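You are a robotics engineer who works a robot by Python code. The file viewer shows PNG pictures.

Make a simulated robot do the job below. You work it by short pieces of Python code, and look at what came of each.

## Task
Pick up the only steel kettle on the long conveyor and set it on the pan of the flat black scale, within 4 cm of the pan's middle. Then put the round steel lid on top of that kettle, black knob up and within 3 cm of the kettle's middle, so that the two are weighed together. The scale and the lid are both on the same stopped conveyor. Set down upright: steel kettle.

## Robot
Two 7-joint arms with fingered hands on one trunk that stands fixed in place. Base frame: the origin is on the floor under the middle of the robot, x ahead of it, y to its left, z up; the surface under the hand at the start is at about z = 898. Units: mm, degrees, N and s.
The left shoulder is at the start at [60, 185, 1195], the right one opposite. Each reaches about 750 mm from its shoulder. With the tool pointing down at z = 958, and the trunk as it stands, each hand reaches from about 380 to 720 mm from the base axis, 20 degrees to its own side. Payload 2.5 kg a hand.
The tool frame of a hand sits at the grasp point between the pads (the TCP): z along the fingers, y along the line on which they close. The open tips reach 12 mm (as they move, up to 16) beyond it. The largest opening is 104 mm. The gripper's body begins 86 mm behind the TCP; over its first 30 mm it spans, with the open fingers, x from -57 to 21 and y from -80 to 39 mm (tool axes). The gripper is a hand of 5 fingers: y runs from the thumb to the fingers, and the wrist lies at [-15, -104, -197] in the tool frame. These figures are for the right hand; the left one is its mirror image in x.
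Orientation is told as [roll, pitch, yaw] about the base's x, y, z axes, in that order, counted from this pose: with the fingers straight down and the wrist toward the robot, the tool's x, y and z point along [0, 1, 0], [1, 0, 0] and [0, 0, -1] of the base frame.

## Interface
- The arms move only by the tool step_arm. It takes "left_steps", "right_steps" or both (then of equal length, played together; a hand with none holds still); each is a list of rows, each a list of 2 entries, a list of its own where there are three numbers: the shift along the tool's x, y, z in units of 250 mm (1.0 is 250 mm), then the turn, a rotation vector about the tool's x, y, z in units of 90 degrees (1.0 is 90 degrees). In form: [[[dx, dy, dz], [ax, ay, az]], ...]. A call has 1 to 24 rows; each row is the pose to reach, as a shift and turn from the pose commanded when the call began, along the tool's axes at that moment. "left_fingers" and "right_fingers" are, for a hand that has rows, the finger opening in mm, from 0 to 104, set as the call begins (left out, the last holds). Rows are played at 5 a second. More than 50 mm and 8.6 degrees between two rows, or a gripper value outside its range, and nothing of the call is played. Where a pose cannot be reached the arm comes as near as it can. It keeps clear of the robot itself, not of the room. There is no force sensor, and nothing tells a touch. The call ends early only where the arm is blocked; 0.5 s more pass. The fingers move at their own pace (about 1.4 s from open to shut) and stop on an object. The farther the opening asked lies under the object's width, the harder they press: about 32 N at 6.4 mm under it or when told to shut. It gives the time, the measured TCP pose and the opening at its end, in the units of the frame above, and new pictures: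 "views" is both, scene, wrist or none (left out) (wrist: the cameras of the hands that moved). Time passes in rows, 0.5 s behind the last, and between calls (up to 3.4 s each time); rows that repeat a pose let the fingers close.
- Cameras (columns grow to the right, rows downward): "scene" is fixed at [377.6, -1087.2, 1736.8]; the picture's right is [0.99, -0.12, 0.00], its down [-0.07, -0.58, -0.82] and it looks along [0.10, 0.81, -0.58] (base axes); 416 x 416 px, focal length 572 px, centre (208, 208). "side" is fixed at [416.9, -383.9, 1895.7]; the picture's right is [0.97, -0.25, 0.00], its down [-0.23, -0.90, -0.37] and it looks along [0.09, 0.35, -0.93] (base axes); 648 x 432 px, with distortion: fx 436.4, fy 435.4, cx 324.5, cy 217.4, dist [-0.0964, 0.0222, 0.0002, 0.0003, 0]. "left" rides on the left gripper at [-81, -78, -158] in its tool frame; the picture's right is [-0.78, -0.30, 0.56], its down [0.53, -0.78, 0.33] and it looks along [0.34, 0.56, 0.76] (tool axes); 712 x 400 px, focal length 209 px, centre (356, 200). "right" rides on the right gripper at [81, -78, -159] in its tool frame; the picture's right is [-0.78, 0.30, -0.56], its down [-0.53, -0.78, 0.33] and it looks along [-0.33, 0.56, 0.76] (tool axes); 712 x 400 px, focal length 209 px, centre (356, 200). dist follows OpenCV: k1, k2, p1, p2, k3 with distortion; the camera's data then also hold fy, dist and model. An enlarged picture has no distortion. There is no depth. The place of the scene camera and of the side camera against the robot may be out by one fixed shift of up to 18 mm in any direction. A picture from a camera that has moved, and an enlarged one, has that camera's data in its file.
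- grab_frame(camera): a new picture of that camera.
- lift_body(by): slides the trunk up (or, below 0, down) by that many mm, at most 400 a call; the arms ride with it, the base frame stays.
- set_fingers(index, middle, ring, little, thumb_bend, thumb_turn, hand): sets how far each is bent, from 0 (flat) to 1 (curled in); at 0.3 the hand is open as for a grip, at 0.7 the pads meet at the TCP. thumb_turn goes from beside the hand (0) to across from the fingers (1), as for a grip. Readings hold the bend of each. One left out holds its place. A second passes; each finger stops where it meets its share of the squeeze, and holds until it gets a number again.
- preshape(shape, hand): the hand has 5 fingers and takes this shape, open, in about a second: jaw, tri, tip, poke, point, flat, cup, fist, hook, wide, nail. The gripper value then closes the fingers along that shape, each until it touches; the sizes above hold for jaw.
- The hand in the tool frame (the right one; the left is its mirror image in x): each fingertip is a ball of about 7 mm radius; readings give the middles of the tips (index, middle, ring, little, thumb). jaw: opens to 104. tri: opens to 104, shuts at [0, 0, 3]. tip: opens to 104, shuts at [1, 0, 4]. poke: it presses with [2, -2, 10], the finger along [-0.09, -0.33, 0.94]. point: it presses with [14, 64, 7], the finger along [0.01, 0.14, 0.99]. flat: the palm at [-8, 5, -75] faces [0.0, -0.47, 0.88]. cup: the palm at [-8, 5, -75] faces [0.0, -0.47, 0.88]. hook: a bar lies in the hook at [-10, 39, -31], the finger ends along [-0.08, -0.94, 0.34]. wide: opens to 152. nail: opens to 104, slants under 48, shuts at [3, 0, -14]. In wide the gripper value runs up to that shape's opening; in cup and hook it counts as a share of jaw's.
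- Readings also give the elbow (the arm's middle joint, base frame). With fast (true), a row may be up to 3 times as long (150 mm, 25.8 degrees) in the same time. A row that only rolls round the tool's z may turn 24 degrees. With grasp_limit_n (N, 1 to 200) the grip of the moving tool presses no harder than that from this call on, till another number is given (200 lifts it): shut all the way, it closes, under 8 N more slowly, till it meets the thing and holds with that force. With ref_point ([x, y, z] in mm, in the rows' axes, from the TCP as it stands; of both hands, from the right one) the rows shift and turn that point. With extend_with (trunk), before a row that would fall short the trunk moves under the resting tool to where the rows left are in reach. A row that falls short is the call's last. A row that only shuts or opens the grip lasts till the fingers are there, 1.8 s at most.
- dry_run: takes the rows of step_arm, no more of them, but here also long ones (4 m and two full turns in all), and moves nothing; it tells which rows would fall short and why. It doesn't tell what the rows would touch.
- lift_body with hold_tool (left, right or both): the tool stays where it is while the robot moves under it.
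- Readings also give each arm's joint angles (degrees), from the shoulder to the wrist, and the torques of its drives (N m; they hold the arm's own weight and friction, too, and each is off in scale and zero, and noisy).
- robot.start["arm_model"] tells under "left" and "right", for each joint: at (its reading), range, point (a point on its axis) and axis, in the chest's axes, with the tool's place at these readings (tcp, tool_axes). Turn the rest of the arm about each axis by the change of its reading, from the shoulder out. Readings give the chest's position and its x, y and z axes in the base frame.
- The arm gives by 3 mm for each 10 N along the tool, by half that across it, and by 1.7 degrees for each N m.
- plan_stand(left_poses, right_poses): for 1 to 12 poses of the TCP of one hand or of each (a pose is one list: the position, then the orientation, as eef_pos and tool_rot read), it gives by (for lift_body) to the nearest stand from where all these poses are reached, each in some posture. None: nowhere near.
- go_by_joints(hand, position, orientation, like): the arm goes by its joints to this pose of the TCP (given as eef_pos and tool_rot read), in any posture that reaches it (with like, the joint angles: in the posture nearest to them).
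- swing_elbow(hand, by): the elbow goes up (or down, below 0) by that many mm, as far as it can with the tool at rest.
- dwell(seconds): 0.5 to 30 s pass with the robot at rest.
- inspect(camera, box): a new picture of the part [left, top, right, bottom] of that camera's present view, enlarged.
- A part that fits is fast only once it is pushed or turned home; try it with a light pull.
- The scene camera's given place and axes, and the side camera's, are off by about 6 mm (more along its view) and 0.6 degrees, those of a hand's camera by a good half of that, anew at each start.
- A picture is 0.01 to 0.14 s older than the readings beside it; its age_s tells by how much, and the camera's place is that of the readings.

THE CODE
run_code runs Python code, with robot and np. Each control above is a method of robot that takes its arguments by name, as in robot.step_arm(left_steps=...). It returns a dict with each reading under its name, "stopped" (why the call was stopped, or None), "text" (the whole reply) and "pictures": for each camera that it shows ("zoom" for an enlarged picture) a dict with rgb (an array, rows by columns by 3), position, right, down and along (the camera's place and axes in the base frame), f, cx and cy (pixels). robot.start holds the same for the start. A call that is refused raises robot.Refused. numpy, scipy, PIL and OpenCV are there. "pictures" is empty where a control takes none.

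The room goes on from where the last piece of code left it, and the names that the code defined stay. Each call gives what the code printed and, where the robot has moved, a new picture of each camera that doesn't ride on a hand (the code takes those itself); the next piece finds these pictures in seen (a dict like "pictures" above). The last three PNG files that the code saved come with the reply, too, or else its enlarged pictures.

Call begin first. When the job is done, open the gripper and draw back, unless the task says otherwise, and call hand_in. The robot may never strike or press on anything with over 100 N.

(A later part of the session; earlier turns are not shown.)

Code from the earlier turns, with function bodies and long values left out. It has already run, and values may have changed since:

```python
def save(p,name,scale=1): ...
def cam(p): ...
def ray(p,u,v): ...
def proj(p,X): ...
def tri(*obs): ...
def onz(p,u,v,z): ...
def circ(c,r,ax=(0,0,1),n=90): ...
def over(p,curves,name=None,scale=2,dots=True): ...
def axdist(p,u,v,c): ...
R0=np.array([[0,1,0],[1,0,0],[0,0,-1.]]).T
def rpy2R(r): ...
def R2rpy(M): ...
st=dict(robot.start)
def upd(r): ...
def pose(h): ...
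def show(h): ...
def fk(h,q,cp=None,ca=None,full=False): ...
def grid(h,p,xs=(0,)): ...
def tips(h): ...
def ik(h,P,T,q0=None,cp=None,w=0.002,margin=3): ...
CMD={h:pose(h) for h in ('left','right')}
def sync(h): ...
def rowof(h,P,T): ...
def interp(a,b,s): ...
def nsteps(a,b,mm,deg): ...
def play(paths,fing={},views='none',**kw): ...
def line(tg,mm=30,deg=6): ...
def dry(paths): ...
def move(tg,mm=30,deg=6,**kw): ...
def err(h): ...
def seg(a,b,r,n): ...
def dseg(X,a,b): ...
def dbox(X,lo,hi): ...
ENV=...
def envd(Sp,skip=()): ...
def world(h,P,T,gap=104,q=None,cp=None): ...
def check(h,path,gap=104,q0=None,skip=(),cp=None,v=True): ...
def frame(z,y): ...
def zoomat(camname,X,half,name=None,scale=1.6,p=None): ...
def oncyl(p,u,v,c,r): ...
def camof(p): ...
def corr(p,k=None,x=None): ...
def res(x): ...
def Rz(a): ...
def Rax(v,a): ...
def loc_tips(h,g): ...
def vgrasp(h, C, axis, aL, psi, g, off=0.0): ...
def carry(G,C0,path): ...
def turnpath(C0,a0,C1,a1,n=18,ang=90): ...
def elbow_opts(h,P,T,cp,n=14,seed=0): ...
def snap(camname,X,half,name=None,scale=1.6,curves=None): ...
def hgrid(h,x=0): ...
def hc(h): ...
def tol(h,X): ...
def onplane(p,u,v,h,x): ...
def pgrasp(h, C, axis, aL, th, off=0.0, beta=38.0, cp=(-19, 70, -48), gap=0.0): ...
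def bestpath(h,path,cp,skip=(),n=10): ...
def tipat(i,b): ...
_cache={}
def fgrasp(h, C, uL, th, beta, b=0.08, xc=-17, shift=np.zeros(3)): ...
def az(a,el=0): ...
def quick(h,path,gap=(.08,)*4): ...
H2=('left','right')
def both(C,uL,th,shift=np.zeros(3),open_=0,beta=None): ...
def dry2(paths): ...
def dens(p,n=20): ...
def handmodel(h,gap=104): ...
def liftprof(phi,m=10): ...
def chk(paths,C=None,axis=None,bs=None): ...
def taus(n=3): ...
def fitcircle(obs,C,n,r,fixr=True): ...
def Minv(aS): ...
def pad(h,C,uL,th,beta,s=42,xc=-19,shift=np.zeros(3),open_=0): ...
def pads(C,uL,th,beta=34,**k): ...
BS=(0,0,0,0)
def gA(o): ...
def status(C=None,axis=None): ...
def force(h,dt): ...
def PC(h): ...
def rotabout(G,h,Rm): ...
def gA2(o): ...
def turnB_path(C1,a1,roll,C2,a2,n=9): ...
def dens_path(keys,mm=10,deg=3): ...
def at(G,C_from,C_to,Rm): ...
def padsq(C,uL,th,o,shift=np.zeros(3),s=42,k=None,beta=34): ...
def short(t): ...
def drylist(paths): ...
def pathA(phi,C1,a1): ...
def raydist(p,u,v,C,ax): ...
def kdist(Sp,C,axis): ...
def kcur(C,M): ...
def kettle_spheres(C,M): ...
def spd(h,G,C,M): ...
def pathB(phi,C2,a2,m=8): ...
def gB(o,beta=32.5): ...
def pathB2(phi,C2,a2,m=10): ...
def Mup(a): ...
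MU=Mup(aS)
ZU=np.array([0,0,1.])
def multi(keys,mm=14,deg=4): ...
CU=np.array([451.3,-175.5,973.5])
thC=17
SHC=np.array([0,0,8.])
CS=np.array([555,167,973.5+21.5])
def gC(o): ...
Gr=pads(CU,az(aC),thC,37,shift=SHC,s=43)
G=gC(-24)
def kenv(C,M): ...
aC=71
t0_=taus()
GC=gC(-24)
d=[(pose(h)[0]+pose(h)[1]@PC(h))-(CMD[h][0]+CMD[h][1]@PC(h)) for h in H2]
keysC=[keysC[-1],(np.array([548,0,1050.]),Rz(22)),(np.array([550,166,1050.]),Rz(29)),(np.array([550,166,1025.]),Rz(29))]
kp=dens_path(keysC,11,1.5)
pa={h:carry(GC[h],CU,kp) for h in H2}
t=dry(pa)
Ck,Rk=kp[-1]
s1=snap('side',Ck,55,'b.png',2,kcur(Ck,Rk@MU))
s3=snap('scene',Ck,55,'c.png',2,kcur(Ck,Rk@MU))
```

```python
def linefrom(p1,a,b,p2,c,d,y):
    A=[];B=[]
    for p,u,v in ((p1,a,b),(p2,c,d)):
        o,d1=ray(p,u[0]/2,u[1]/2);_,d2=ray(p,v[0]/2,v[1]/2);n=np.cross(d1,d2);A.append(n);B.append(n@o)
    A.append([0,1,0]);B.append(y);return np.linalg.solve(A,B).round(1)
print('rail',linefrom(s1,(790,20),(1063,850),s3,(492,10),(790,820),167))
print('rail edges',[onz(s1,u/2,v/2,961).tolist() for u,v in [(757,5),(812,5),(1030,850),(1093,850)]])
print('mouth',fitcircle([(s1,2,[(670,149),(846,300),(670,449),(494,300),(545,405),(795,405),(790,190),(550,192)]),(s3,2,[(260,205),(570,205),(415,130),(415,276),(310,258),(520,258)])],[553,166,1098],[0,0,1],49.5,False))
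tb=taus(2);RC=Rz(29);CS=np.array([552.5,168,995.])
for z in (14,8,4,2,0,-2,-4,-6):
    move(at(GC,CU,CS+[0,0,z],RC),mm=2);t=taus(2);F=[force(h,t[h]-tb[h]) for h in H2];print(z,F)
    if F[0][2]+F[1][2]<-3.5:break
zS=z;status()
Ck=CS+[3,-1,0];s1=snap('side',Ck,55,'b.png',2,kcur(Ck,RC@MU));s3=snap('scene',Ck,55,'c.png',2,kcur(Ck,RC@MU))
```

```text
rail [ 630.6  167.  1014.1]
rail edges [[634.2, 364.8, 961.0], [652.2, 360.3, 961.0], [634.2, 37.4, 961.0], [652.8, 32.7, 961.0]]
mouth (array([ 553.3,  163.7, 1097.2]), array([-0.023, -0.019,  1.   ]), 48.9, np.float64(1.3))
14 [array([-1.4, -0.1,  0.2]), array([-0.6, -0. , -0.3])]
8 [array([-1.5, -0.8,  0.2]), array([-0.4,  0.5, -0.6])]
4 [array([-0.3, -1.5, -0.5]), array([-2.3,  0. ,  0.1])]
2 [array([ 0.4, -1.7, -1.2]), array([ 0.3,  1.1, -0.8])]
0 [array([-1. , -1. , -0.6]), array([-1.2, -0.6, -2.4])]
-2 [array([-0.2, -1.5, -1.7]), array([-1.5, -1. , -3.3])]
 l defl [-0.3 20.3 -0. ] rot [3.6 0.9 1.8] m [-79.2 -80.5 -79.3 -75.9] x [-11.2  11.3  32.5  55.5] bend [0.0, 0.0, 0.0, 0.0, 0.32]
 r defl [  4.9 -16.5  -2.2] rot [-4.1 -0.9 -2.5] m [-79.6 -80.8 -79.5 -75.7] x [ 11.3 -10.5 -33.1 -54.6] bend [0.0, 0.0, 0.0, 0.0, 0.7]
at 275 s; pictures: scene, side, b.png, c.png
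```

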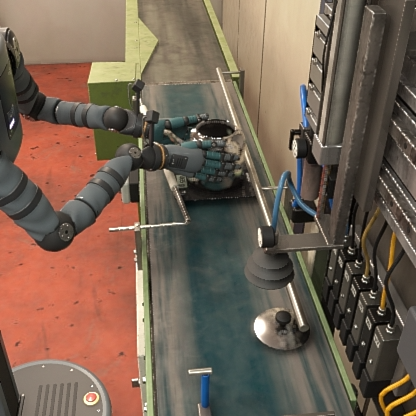

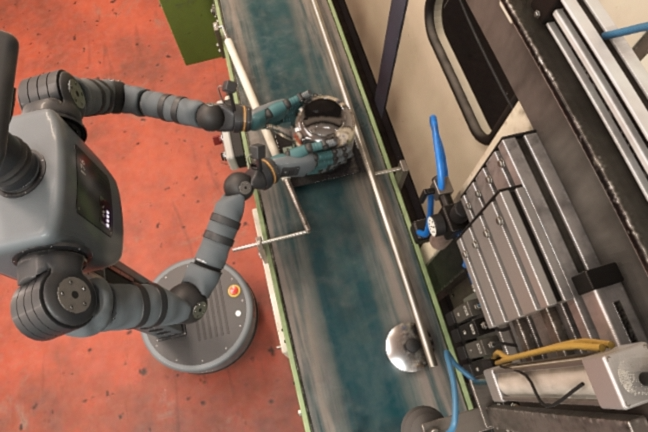

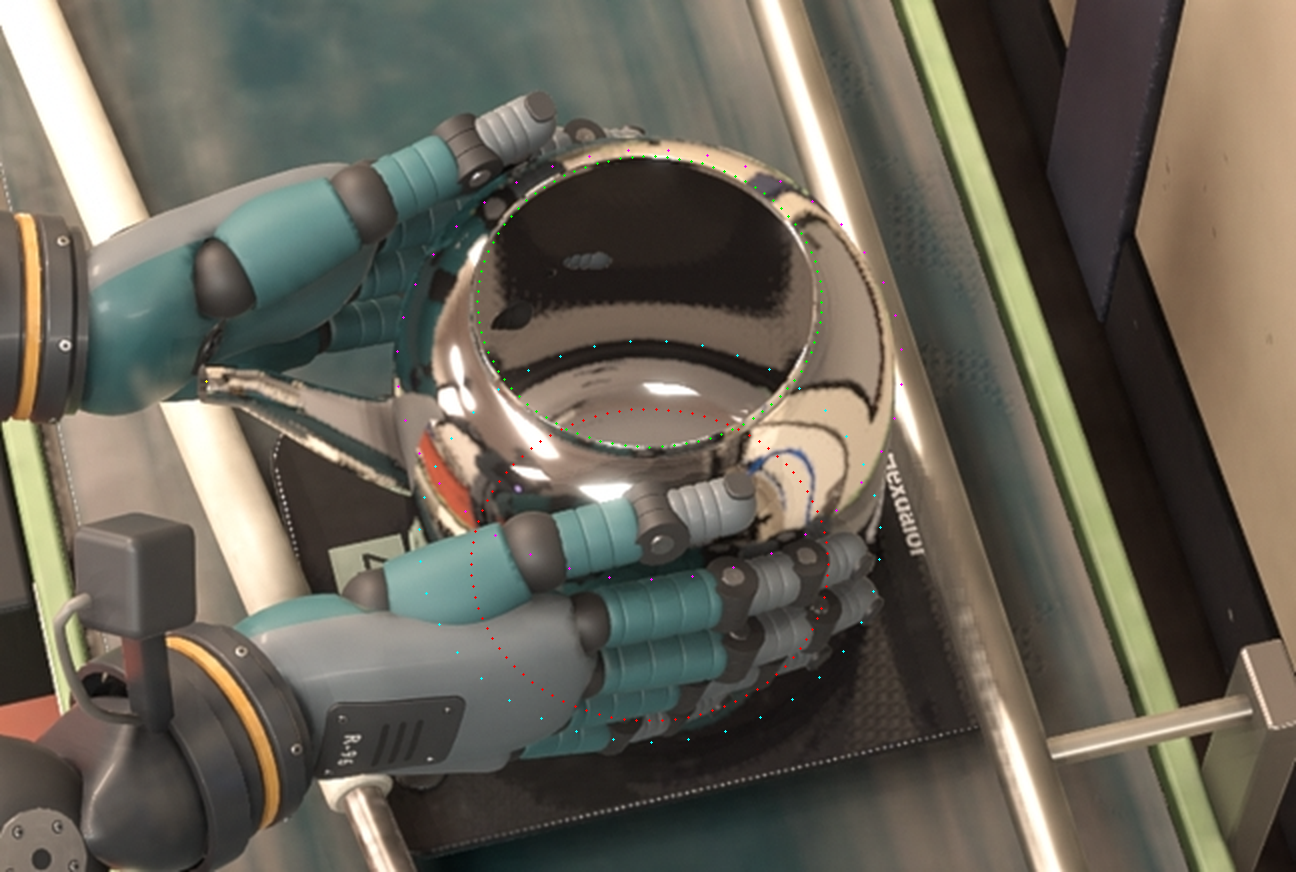

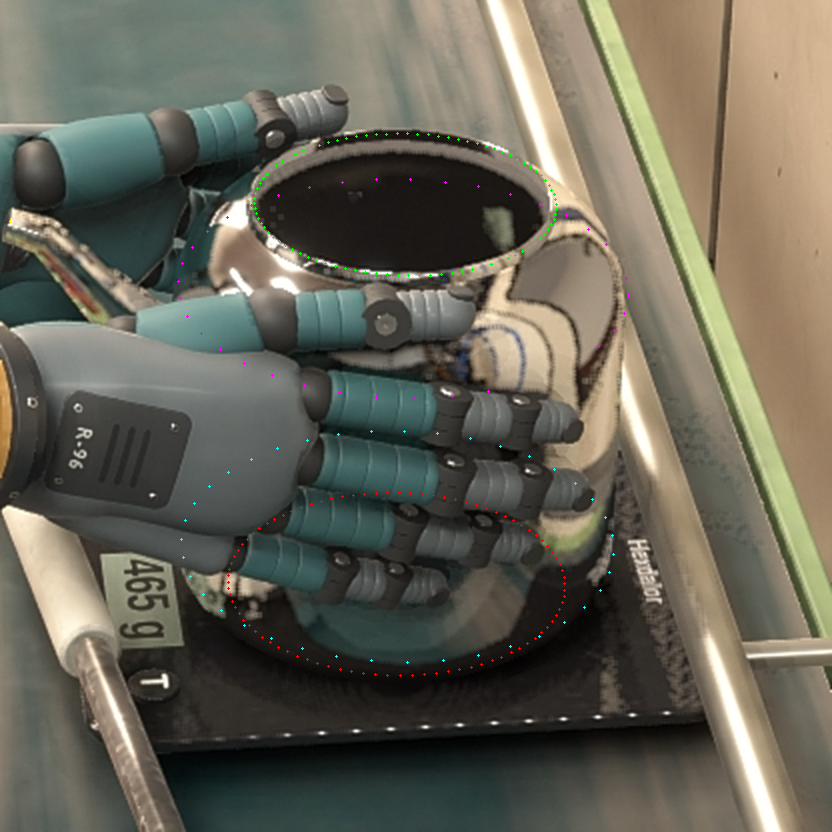

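```python
Cr=CS+[1.5,0,-2]
move(at(gC(0),CU,Cr,RC),mm=2,deg=.5);status()
move(at(gC(10),CU,Cr,RC),mm=1.5)
CK=np.array([554.5,166,995.]);MK=RC@MU
k0={h:CMD[h] for h in H2};k1=at(gC(35),CU,Cr+[-5,0,12],RC);k2=at(gC(45),CU,Cr+[-30,0,90],RC)
pa=multi([k0,k1,k2],mm=10);chk(pa,CK,ZU);print('spout',min(float(spd('left',x,CK,MK)) for x in pa['left']));t=dry(pa);print(short(t));assert t.startswith('every row')
play(pa);show('left');show('right')
s1=snap('side',CK,55,'b.png',2,kcur(CK,MK));s3=snap('scene',CK,55,'c.png',2,kcur(CK,MK));s2=snap('left',CK,100,'a.png',1.8,kcur(CK,MK))
```

```text
l defl [ 2.2  2.8 -2.9] rot [0.6 0.3 0.5] m [-78.8 -80.5 -78.4 -67.3] x [-11.8  11.3  31.4  53.3] bend [0.0, 0.0, 0.0, 0.08, 0.32]
 r defl [ 3.7 -1.7 -1.6] rot [-1.5 -0.1 -0.6] m [-78.9 -80.8 -80.  -68.3] x [ 11.7 -10.5 -32.6 -54.1] bend [0.0, 0.0, 0.0, 0.09, 0.7]
left ikerr 0.0 q [ -9.  65.  -7. 131.   6. -36. 153.] [('sleeve', 38), ('scale', 45), ('belt', 66), ('farrail', 75)]
   kettle 18.6
right ikerr 0.0 q [ 32.  14. -52. 113.  -3. -56. 133.] [('scale', 45), ('nearrail', 46), ('farrail', 47), ('sleeve', 56)]
   kettle 14.0
spout 39.0
every row is in reach
left pos [477.7, 212.2, 1121.6] rot [-80.4, 14.1, 45.3] gap 0.0 bend [0.0, 0.0, 0.0, 0.0, 0.32, 0.0] 
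  q [-11.2, 61.2, -3.5, 131.7, 9.1, -36.2, 147.3] tau [4.89, 6.34, 5.31, 3.5, -0.74, 0.66, -0.15] elbow [54.1, 420.9, 1144.7] stopped None chest [3.3, 1.8, 1276.0]
right pos [495.6, 111.2, 1121.7] rot [79.8, 13.8, -25.4] gap 0.0 bend [0.0, 0.0, 0.0, 0.03, 0.7, 0.0] 
  q [32.5, 13.4, -52.2, 113.0, -4.1, -56.8, 133.2] tau [8.17, -1.76, 2.6, 4.17, -0.49, 0.81, -0.29] elbow [215.4, -233.7, 1056.6] stopped None chest [3.3, 1.8, 1276.0]
at 283 s; pictures: scene, side, b.png, c.png, a.png
```

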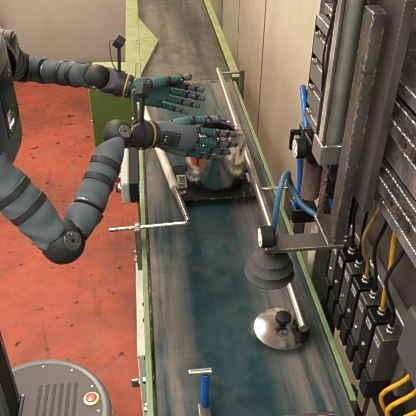

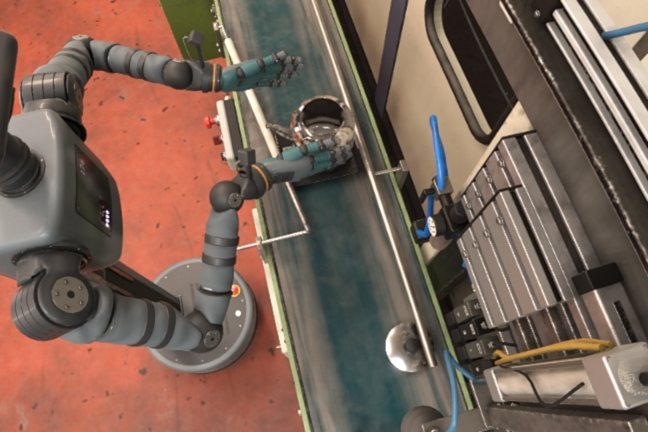

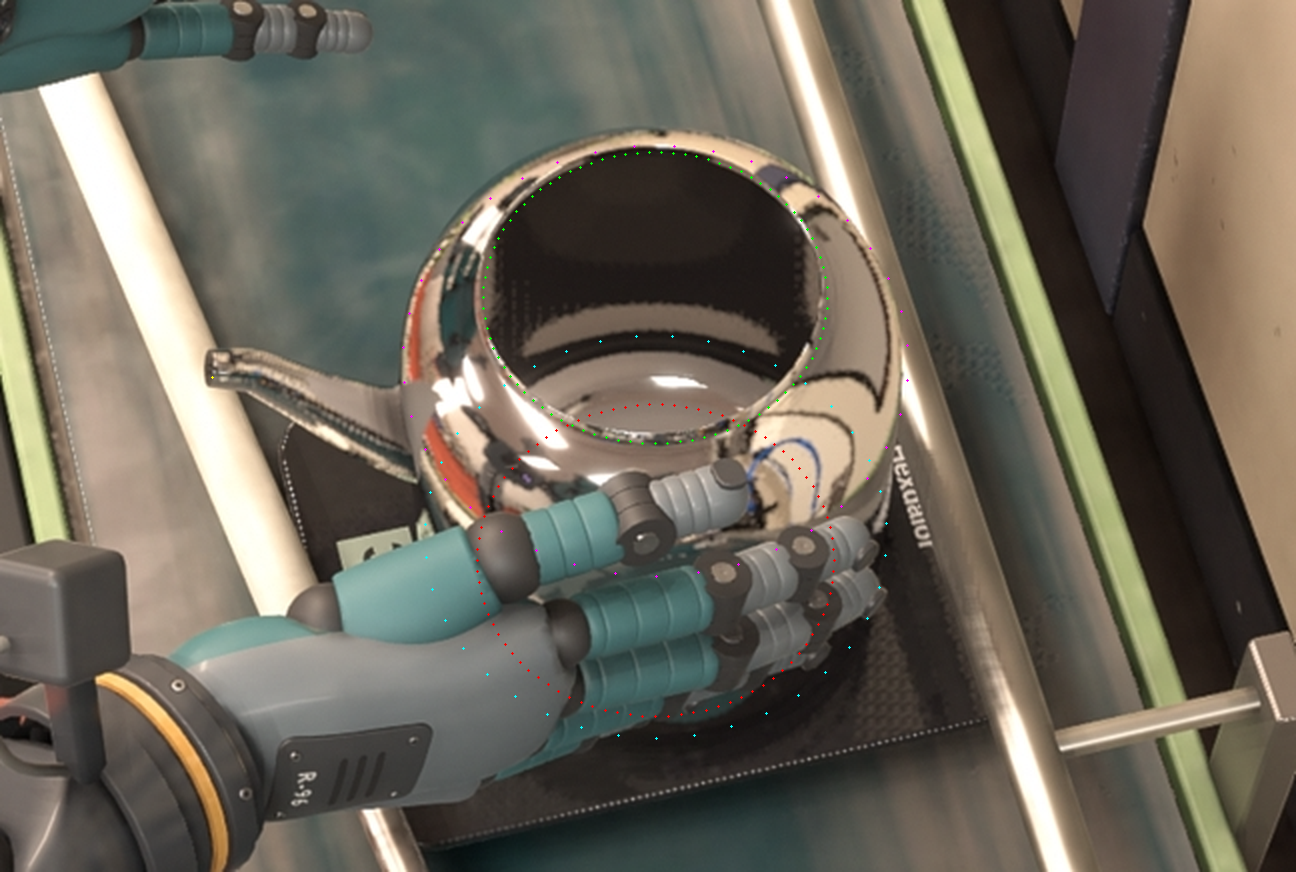

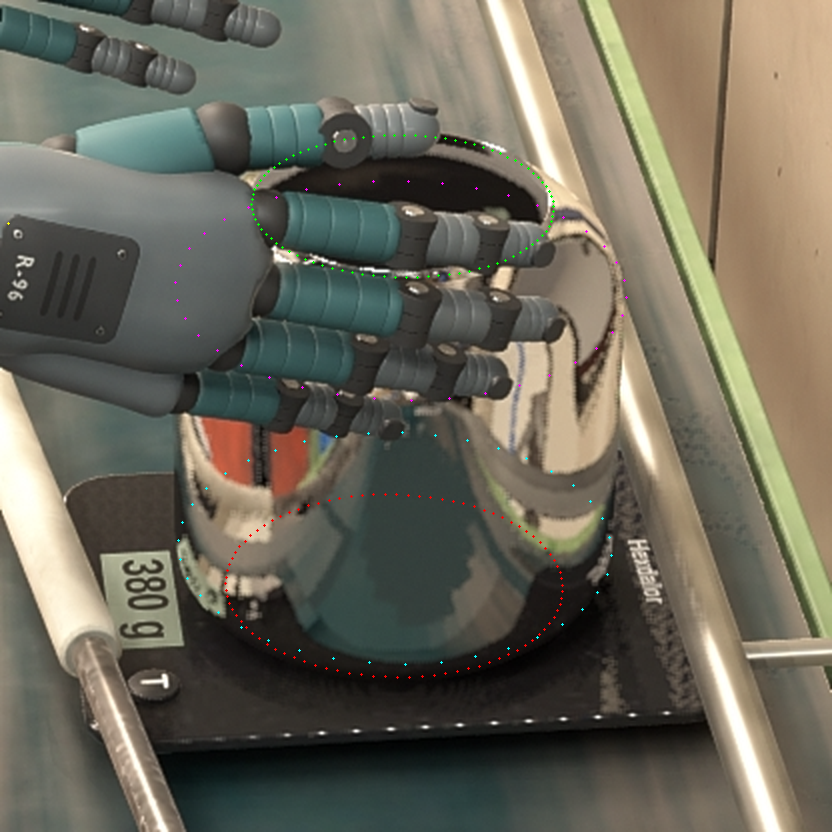

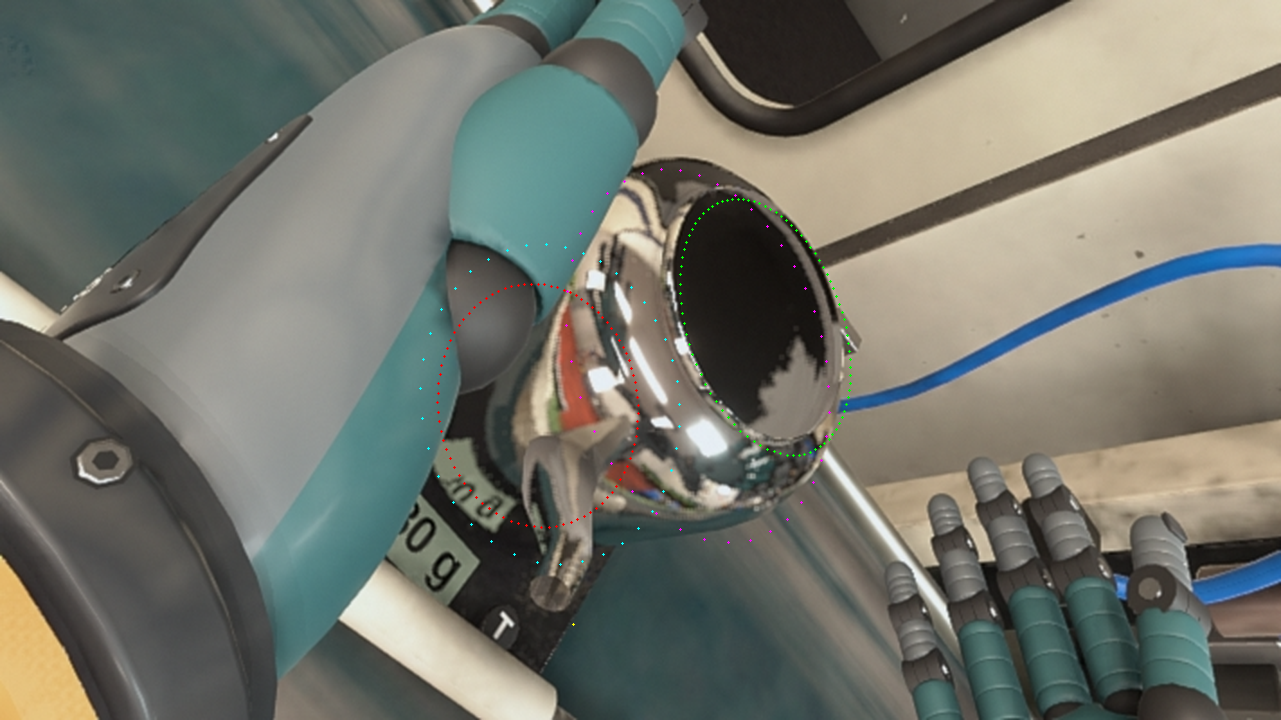

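```python
k0={h:CMD[h] for h in H2}
k1={'left':(CMD['left'][0]+[-30,30,20],CMD['left'][1]),'right':(CMD['right'][0]+[-20,-130,15],CMD['right'][1])}
k2={'left':k1['left'],'right':(np.array([470,-200,1130.]),rpy2R([35,-10,-25]))}
k3={'left':k1['left'],'right':(np.array([500,-260,1080.]),rpy2R([0,-15,-35]))}
pa=multi([k0,k1,k2,k3],mm=25,deg=6);chk(pa,CK,ZU);t=dry(pa);print(short(t));assert t.startswith('every row')
play(pa);show('right')
upd(robot.preshape(shape='tri',hand='right'));print(st['right_fingertips'],st['right_finger_gap'])
for g in (60,34):
    play({'right':[CMD['right']]*4},fing={'right':g});print(g,st['right_fingertips'],st['right_finger_gap'])
CLid=np.array([618.7,-345.8,920])
l1=snap('right',CLid,35,'a.png',1.8);l2=snap('scene',CLid,35,'b.png',2);l3=snap('side',CLid,36,'c.png',1.8)
```

```text
left ikerr 0.0 q [-35.  66.  22. 136.  16. -30. 148.] [('sleeve', 108), ('scale', 139), ('belt', 155), ('ctrl', 160)]
   kettle 65.6
right ikerr 0.0 q [  58.   52.  -58.  117.   22. -100.   81.] [('reg', 89), ('cup', 98), ('nearrail', 114), ('back', 116)]
   kettle 66.1
every row is in reach
right pos [501.0, -258.4, 1081.1] rot [-0.3, -15.3, -34.9] gap 0.0 bend [0.0, 0.0, 0.0, 0.02, 0.7, 0.0] 
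  q [58.7, 51.8, -58.9, 117.8, 21.9, -101.5, 81.6] tau [7.82, 2.53, 3.88, 1.32, -0.81, 0.11, 0.04] elbow [219.8, -390.1, 1190.2] stopped None chest [3.4, 0.8, 1275.3]
[[9.6, 61.9, 1.8], [-9.3, 62.9, 3.5], [-24.4, -6.8, -53.0], [-36.7, -7.0, -57.1], [10.3, -53.1, 3.7]] 100.1
60 [[8.8, 36.5, 4.0], [-9.7, 36.8, 3.5], [-25.4, -6.9, -54.5], [-36.0, -7.9, -61.9], [0.1, -38.1, 2.9]] 59.5
34 [[9.6, 24.7, 3.5], [-7.9, 24.3, 4.0], [-25.4, -6.9, -54.5], [-37.3, -8.0, -61.9], [-0.1, -24.8, 2.4]] 34.3
at 293 s; pictures: scene, side, a.png, b.png, c.png
```

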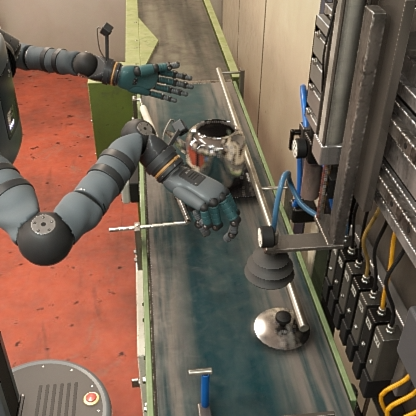

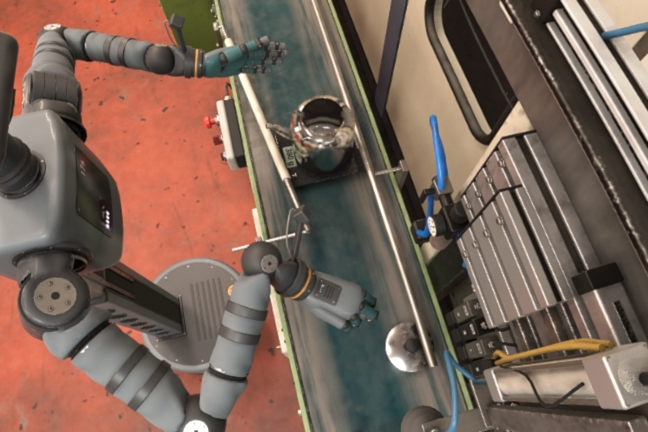

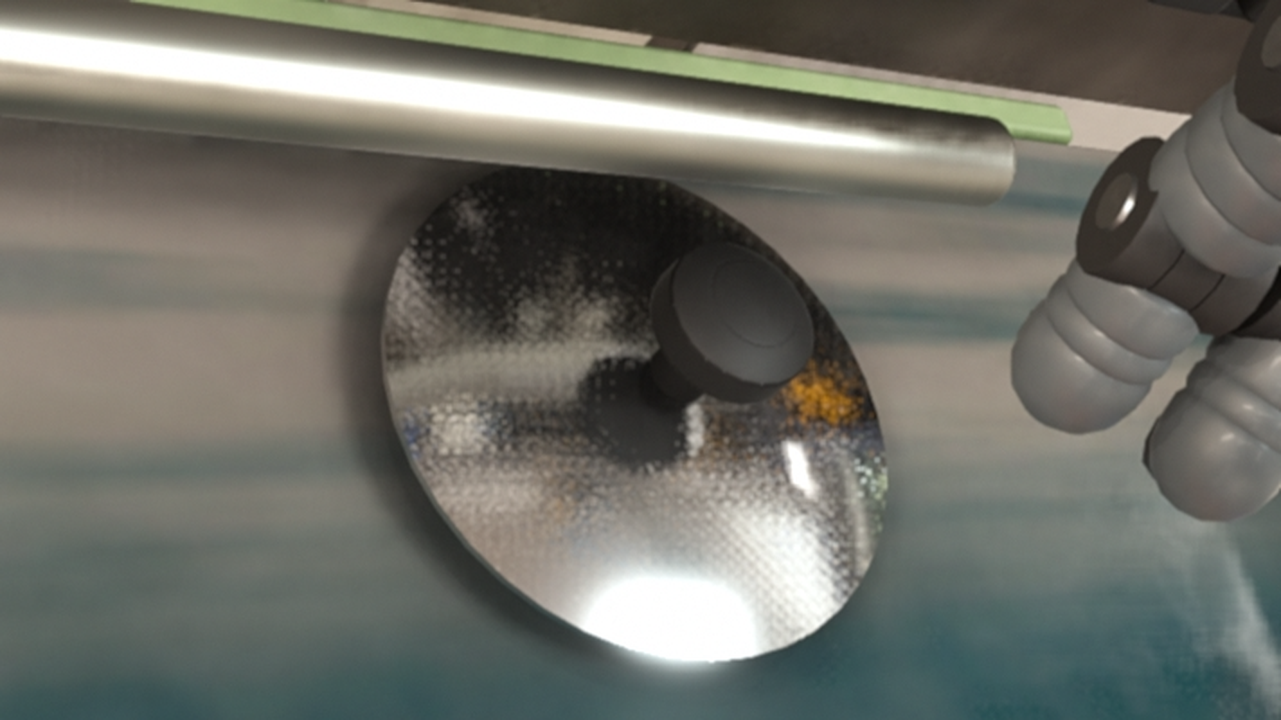

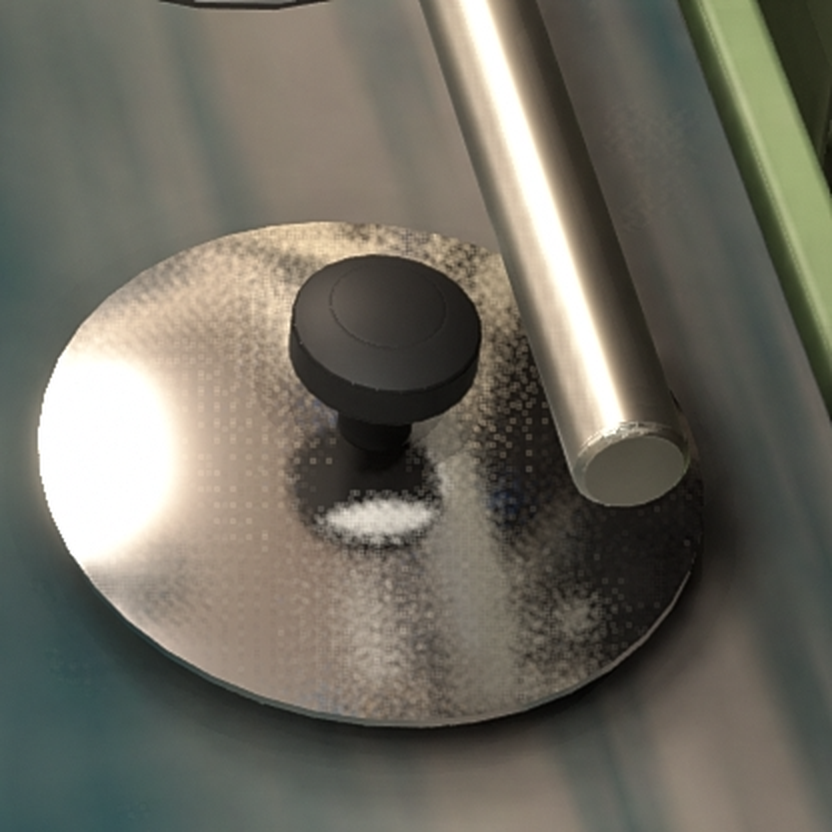

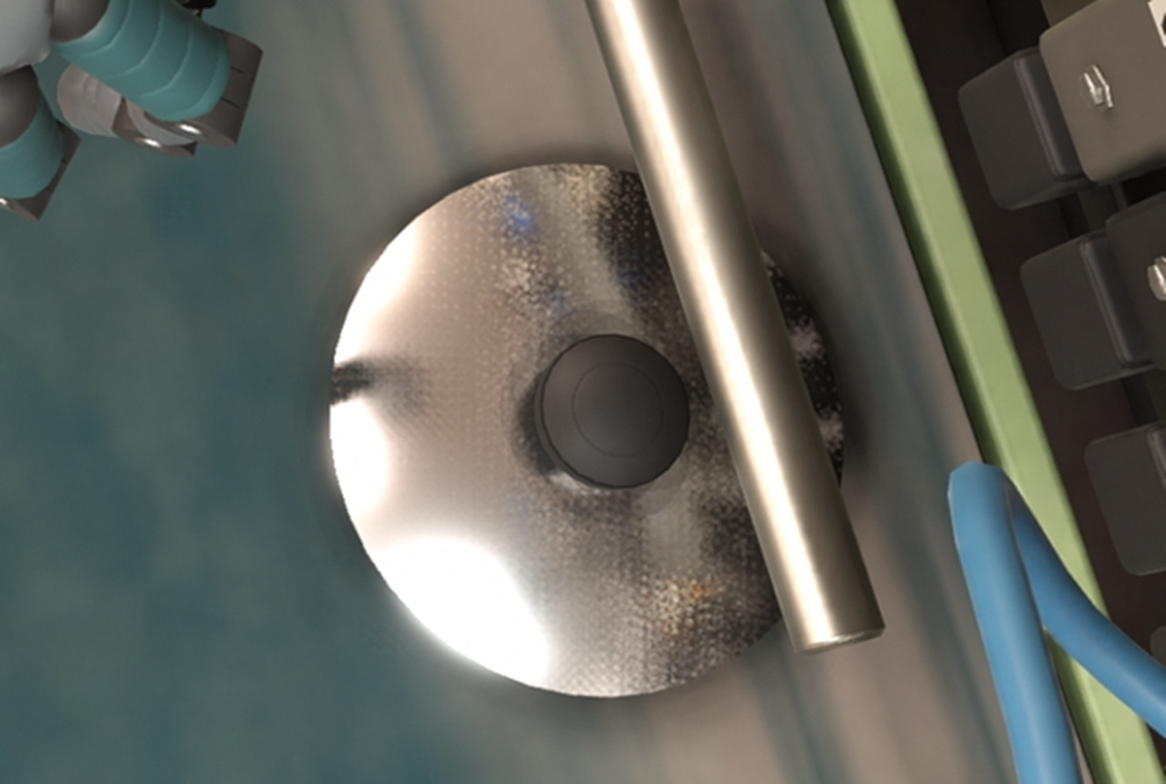

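```python
print('knob top',tri((l1,746/1.8,298/1.8),(l2,387/2,304/2),(l3,618/1.8,409/1.8)))
print('cap edge',fitcircle([(l2,2,[(291,322),(481,328),(385,391),(330,374),(445,377),(385,255)]),(l3,1.8,[(615,335),(689,411),(615,486),(542,411)]),(l1,1.8,[(812,335),(760,384),(705,362),(671,295),(722,243)])],[619,-346,938],[0,0,1],15,False))
print('cap low',fitcircle([(l2,2,[(291,355),(385,423),(330,406),(445,410),(479,360)]),(l1,1.8,[(652,315),(680,372),(740,402)]),(l3,1.8,[(536,412)])],[619,-346,930],[0,0,1],15,False))
print('rim',fitcircle([(l2,2,[(39,445),(100,315),(320,222),(150,645),(410,724),(620,660),(697,545)]),(l3,1.8,[(330,425),(400,237),(570,163),(400,597),(600,696),(750,645)]),(l1,1.8,[(383,345),(430,500),(560,618),(715,660),(850,590),(887,480),(840,330),(450,205)])],[619,-346,906],[0,0,1],54,False))
print('rail end',tri((l2,634/2,470/2),(l3,843/1.8,643/1.8)),[onz(l3,u/1.8,v/1.8,961).tolist() for u,v in [(702,380),(795,360)]])
ENV['farrail']=('s',(643.3,-396,961),(643.3,640,961),9)
def trimodel(g):
    t=g/2+7;k=t-59;S_=[]
    for x in (9,-9.5):
        S_+=seg((x*.9,33,-76),(x,60+.35*k,-39-.25*k),10,4)+seg((x,60+.35*k,-39-.25*k),(x,64+.75*k,-14-.1*k),9.5,3)+[(x,t,3.5,7.3)]
    for x in (-27,-42):S_+=seg((x,28,-75),(x,18,-33),10,3)+seg((x,18,-33),(x,-7,-40),9,3)+[(x,-7,-55,8)]
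    S_+=seg((0,-27,-92),(0,-44-.25*k,-51),15,3)+seg((0,-44-.25*k,-51),(0,-58-.7*k,-20),10,3)+[(0,-t,2.5,8.5)]
    for x in (6,-17,-40):S_+=seg((x,22,-84),(x*.6-5,-40,-112),15,5)
    S_+=seg((-15,-64,-143),(-15,-104,-197),40,4)+[(81,-78,-163,22),(50,-82,-165,12)]
    return np.array(S_)
for g in (30,54):_cache['right',('tri',g)]=trimodel(g)
def lidpose(K,tilt,yaw,pitch=0):
    T=Rz(yaw+90)@Rax([0,1,0],-tilt)@Rz(-90)@R0;T=T@Rax([1,0,0],pitch);return K-T@[0,0,3.2],T
K=np.array([618.8,-345.8,934.])
for tilt in (10,15,20,25):
  for yaw in (-80,-90,-100):
    G=lidpose(K,tilt,yaw);out=[]
    for g in (30,54):
        d=envd(world('right',*G,('tri',g)),('knob',));out.append([(k,round(v)) for k,v in sorted(d.items(),key=lambda x:x[1])[:3]])
    q,e=ik('right',*G);print(tilt,yaw,out,q.round(),round(e,1))
```

```text
knob top (array([ 618.8, -345.7,  944.8]), [0.4, 0.4, 0.2])
cap edge (array([ 618.5, -346.2,  941.5]), array([-0.034,  0.008,  0.999]), 14.6, np.float64(0.7))
cap low (array([ 618.6, -347.1,  934.8]), array([-0.037,  0.026,  0.999]), 14.7, np.float64(0.2))
rim (array([ 618.5, -346.6,  909.2]), array([-0.01 , -0.002,  1.   ]), 52.6, np.float64(1.6))
rail end (array([ 643.1, -398.1,  961.2]), [0.3, 0.3]) [[633.0, -345.3, 961.0], [652.0, -346.2, 961.0]]
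10 -80 [[('farrail', -6), ('lid', 11), ('back', 23)], [('farrail', -7), ('lid', 11), ('back', 23)]] [ 65.  19. -54.  29.  18. -72.  97.] 0.0
10 -90 [[('farrail', 1), ('back', 8), ('lid', 11)], [('farrail', 2), ('back', 8), ('lid', 11)]] [ 73.   7. -54.   5.  15. -66. 102.] 8.4
10 -100 [[('back', -4), ('farrail', 4), ('lid', 11)], [('back', -4), ('farrail', 3), ('lid', 11)]] [ 73.   7. -52.   5.  13. -74. 110.] 26.9
15 -80 [[('farrail', -4), ('lid', 10), ('belt', 24)], [('farrail', -4), ('lid', 10), ('belt', 24)]] [ 60.  25. -53.  42.  17. -74. 103.] 0.0
15 -90 [[('farrail', 3), ('lid', 10), ('belt', 24)], [('farrail', 4), ('lid', 10), ('belt', 24)]] [ 65.  17. -53.  28.  14. -75. 109.] 0.0
15 -100 [[('farrail', 6), ('lid', 10), ('back', 11)], [('farrail', 5), ('lid', 10), ('back', 11)]] [ 72.   7. -52.   5.  11. -71. 114.] 13.4
20 -80 [[('farrail', -2), ('lid', 9), ('belt', 23)], [('farrail', -2), ('lid', 9), ('belt', 23)]] [ 56.  29. -52.  51.  15. -73. 108.] 0.0
20 -90 [[('farrail', 5), ('lid', 9), ('belt', 23)], [('farrail', 5), ('lid', 9), ('belt', 23)]] [ 59.  23. -52.  41.  12. -76. 115.] 0.0
20 -100 [[('farrail', 8), ('lid', 9), ('belt', 23)], [('farrail', 7), ('lid', 9), ('belt', 23)]] [ 65.  13. -51.  22.   9. -75. 121.] 0.0
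25 -80 [[('farrail', 1), ('lid', 8), ('belt', 22)], [('farrail', -1), ('lid', 8), ('belt', 22)]] [ 52.  32. -52.  57.  13. -71. 113.] 0.0
25 -90 [[('farrail', 6), ('lid', 8), ('belt', 22)], [('farrail', 6), ('lid', 8), ('belt', 22)]] [ 55.  26. -51.  50.  10. -76. 120.] 0.0
25 -100 [[('lid', 8), ('farrail', 10), ('belt', 22)], [('lid', 8), ('farrail', 9), ('belt', 22)]] [ 59.  19. -50.  37.   7. -79. 127.] 0.0
at 293 s; pictures: none, as the robot has not moved
```

```python
K=np.array([617.5,-346.1,936.5]);GL=lidpose(K,23,-93)
up=lambda G,d:(G[0]-G[1][:,2]*d,G[1])
play({'right':[CMD['right']]*3},fing={'right':54})
pa=multi([{'right':CMD['right']},{'right':up(GL,80)},{'right':up(GL,32)}],mm=14,deg=5)
check('right',pa['right'],('tri',54),skip=('knob',));t=dry(pa);print(short(t));assert t.startswith('every row')
play(pa);show('right');print(err('right'),st['right_fingertips'],tips('right').round(1))
def lidcur(Kc):return [circ(Kc+[0,0,5],14.7),circ(Kc+[0,0,-27.5],52.6)]
Kc=np.array([618.6,-346.2,936.5])
l1=snap('right',Kc,50,'a.png',1.8,lidcur(Kc));l2=snap('scene',Kc+[0,0,15],45,'b.png',2,lidcur(Kc)+[tips('right')])
```

```text
right ikerr 0.0 q [ 57.  29. -50.  57.  12. -86. 120.] [('farrail', 16), ('lid', 41), ('reg', 45), ('belt', 55)]
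every row is in reach
right pos [605.6, -345.3, 968.4] rot [23.0, -0.3, -93.0] gap 52.2 bend [0.49, 0.49, 0.95, 0.96, 0.52, 1.0] 
  q [55.5, 28.7, -48.9, 59.0, 10.3, -87.5, 119.8] tau [11.52, 2.06, 1.94, 2.08, -0.78, 0.1, -0.03] elbow [268.0, -300.3, 1147.5] stopped None chest [3.1, 0.0, 1276.0]
(array([ 1.8,  0.1, -0.5]), array([-0.3,  0. , -0. ])) [[8.6, 34.0, 3.6], [-8.8, 33.4, 4.0], [-25.4, -6.9, -54.5], [-37.3, -8.0, -61.9], [0.2, -35.2, 3.1]] [[ 613.1 -379.7  968.6]
 [ 597.3 -378.3  961.5]
 [ 561.4 -335.9 1008.6]
 [ 547.6 -334.  1010.8]
 [ 608.8 -310.2  965.4]]
at 298 s; pictures: scene, side, a.png, b.png
```

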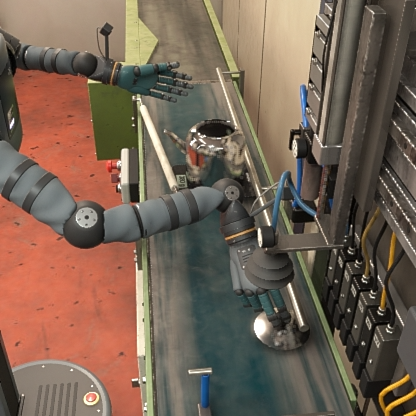

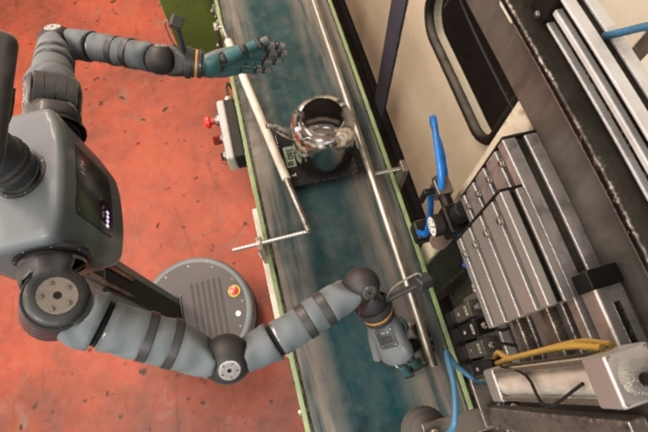

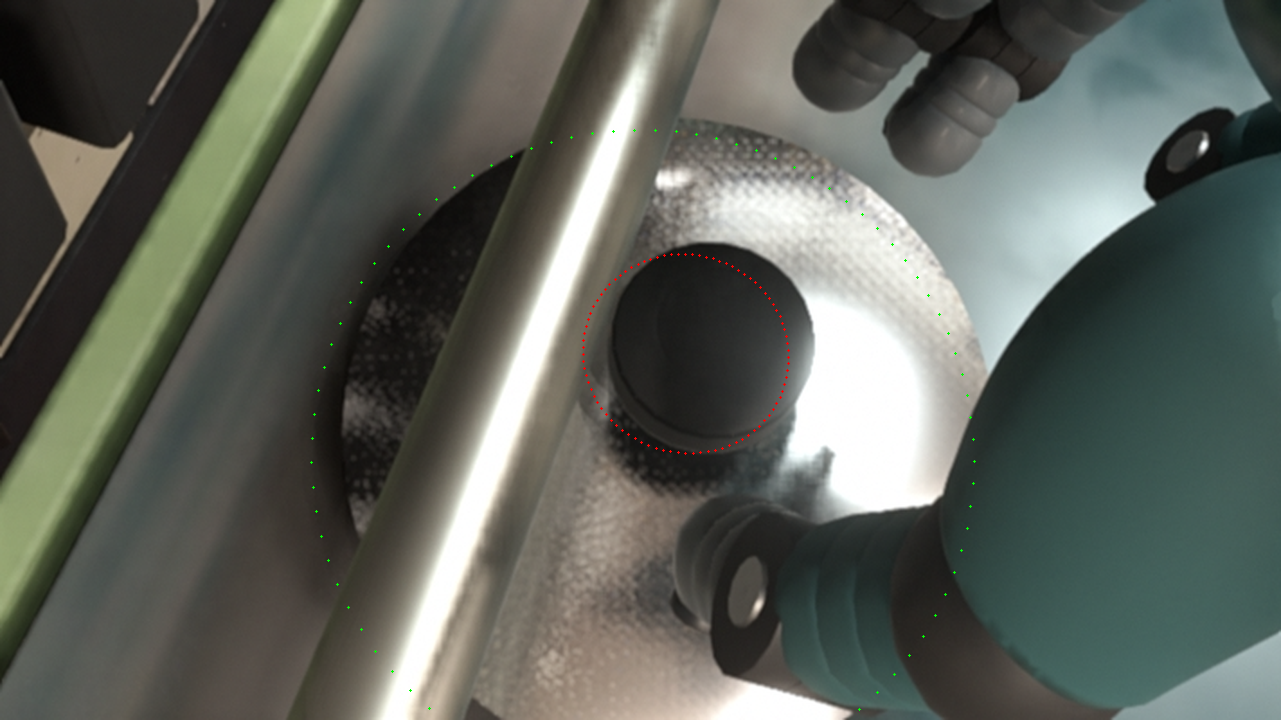

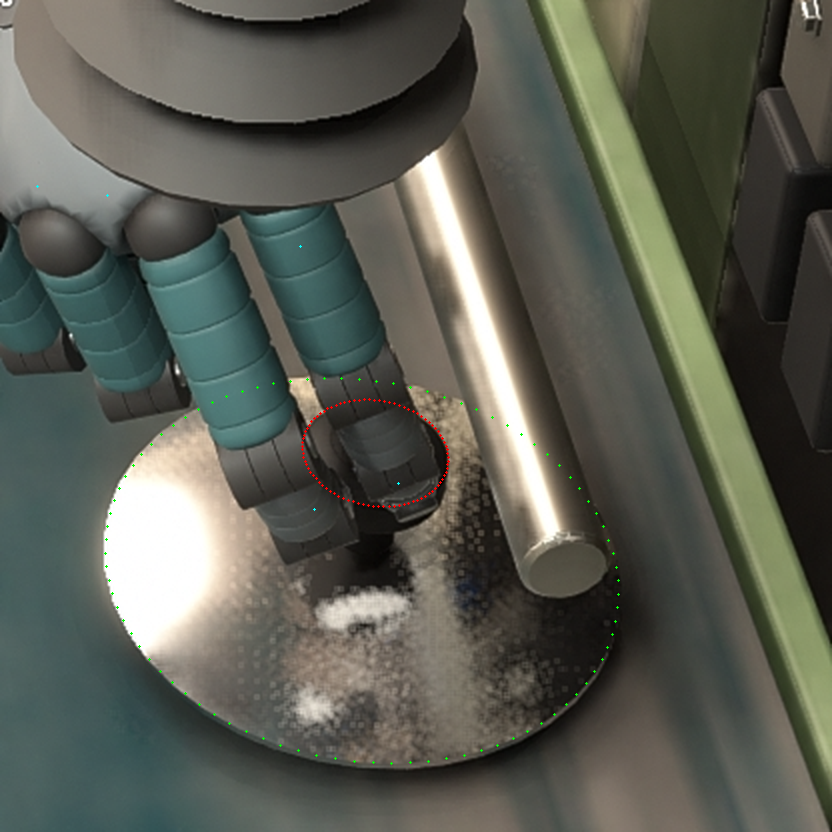

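```python
tp=tips('right');print(proj(l1,tp[[0,1,4]])*1.8)
for X,(u,v) in zip(tp[[0,1]],[(835,70),(935,130)]):
    o,d=ray(l1,u/1.8,v/1.8);w=X-o;print('reading minus seen',(w-d*(w@d)).round(1))
print('knob by hand cam',onz(l1,713/1.8,340/1.8,941.5),'rail',onz(l1,572/1.8,405/1.8,961),onz(l1,428/1.8,365/1.8,961))
```

```text
[[822.51049977  77.09724721]
 [913.41919486 145.11734776]
 [706.7814999  586.98925798]]
reading minus seen [ 1.3  1.2 -0.9]
reading minus seen [ 2.2  2.4 -1.9]
knob by hand cam [ 615.6 -348.9  941.5] rail [ 630.7 -327.1  961. ] [ 649.  -326.3  961. ]
at 298 s; pictures: none, as the robot has not moved
```

```python
K=np.array([615.0,-347,937.]);GL=lidpose(K,23,-93)
move({'right':up(GL,10)},mm=5);print(err('right'))
move({'right':GL},mm=3);print(err('right'),tips('right').round(1)[[0,1,4]])
l2=snap('scene',Kc+[0,0,10],35,'a.png',1.8,lidcur(Kc)+[tips('right')])
play({'right':[CMD['right']]*8},fing={'right':0},grasp_limit_n=12);print(err('right'),st['right_finger_gap'],st['right_fingertips'],tips('right').round(1)[[0,1,4]])
l1=snap('right',Kc,60,'b.png',1.6,lidcur(Kc));l2=snap('scene',Kc+[0,0,10],35,'c.png',2,lidcur(Kc)+[tips('right')])
```

```text
(array([ 1.6, -2.2,  1.3]), array([-0.3,  0. , -0. ]))
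(array([ 0.4, -1.3,  0.4]), array([-0.3,  0. , -0. ])) [[ 621.7 -382.6  940.5]
 [ 605.9 -381.2  933.4]
 [ 617.4 -313.1  937.3]]
(array([ 0.1, -1.3,  0.5]), array([-0.3,  0. , -0. ])) 22.2 [[8.6, 17.1, 4.1], [-8.2, 17.0, 3.9], [-24.6, -6.2, -65.6], [-37.7, -7.4, -70.2], [0.1, -21.2, 2.7]] [[ 622.5 -365.8  940.1]
 [ 607.  -364.9  933.7]
 [ 616.2 -327.1  937.8]]
at 304 s; pictures: scene, side, a.png, b.png, c.png
```

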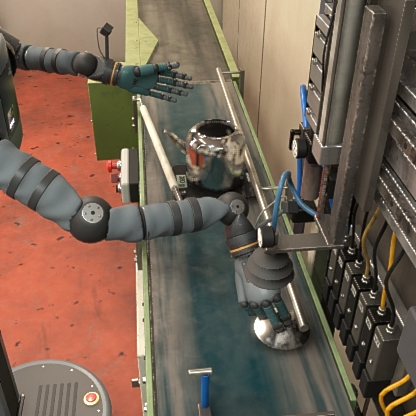

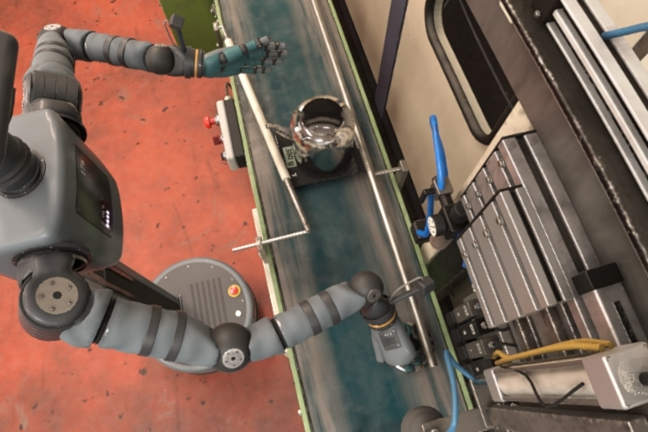

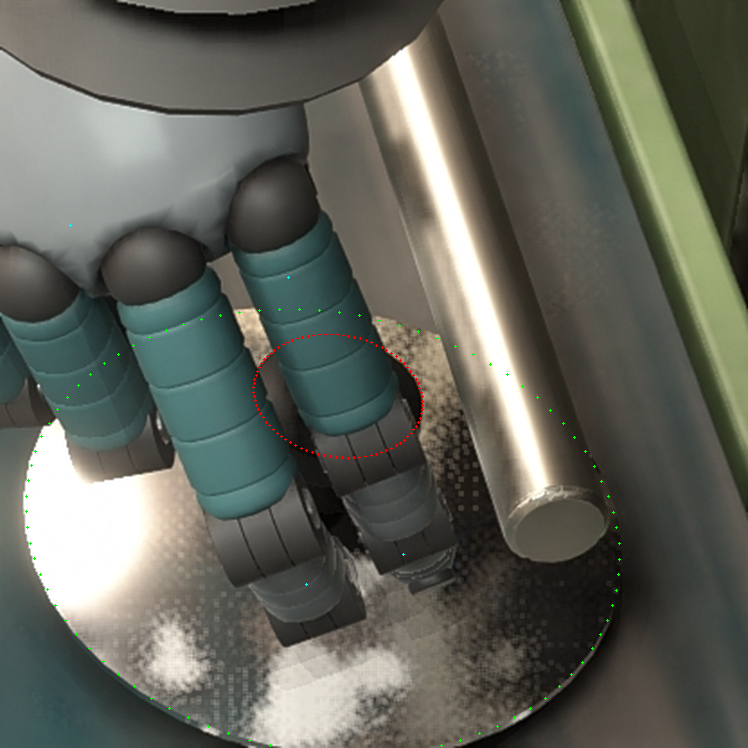

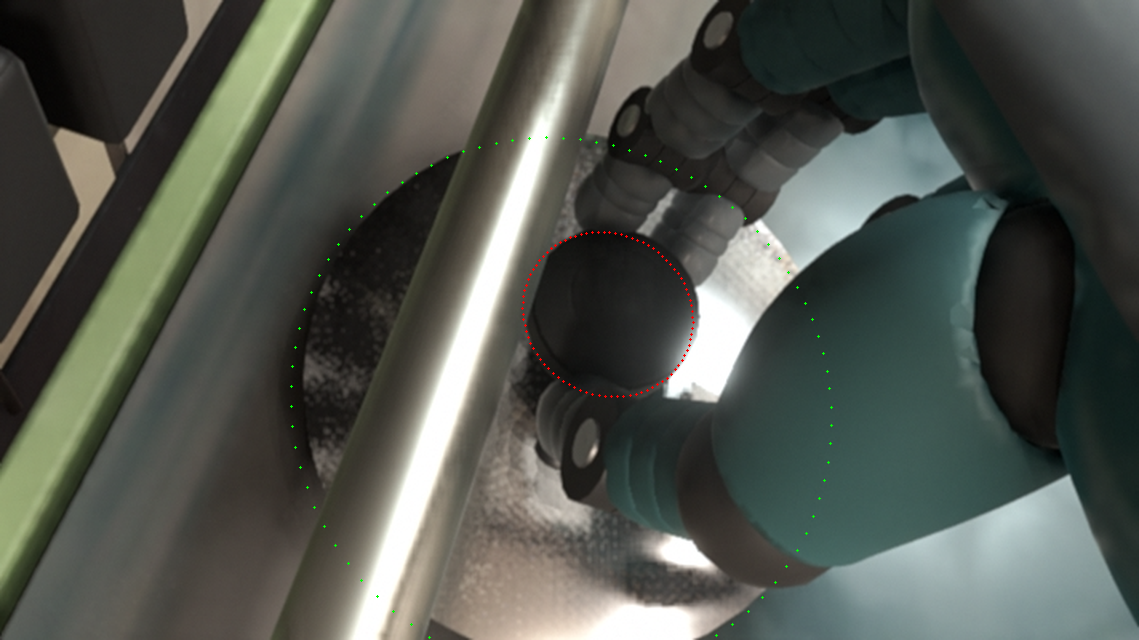

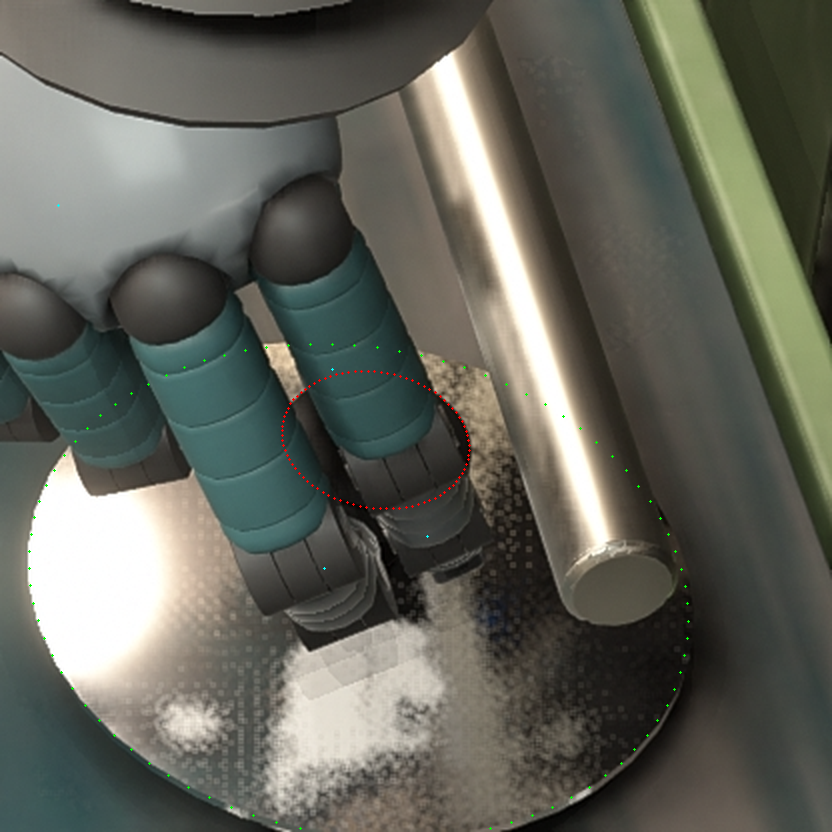

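```python
P,T=CMD['right']
pa=multi([{'right':(P,T)},{'right':(P+[-4,0,6],T)},{'right':(P+[-60,10,7],T)},{'right':(P+[-85,60,8],T)}],mm=6)
check('right',pa['right'],('tri',30),skip=('knob','lid'));t=dry(pa);assert t.startswith('every row')
play(pa);print(err('right'),st['right_finger_gap'],st['right_fingertips'],tips('right').round(1)[[0,1,4]])
Kn=Kc+[-85,60,8]
l1=snap('right',Kn,70,'a.png',1.6,lidcur(Kn));l2=snap('scene',Kn,42,'b.png',2,lidcur(Kn));l3=snap('side',Kn,36,'c.png',1.8,lidcur(Kn))
```

```text
right ikerr 0.0 q [  43.   33.  -49.   85.    8. -102.  131.] [('farrail', 11), ('belt', 29), ('reg', 43), ('back', 51)]
(array([ 0.1, -1.4,  0.3]), array([-0.3,  0. , -0. ])) 22.3 [[8.2, 17.8, 3.8], [-8.6, 15.6, 4.0], [-25.5, -3.5, -65.9], [-37.3, -5.2, -70.4], [0.1, -21.2, 2.7]] [[ 537.  -306.5  948. ]
 [ 521.7 -303.6  941.2]
 [ 531.2 -267.2  945.6]]
at 309 s; pictures: scene, side, a.png, b.png, c.png
```

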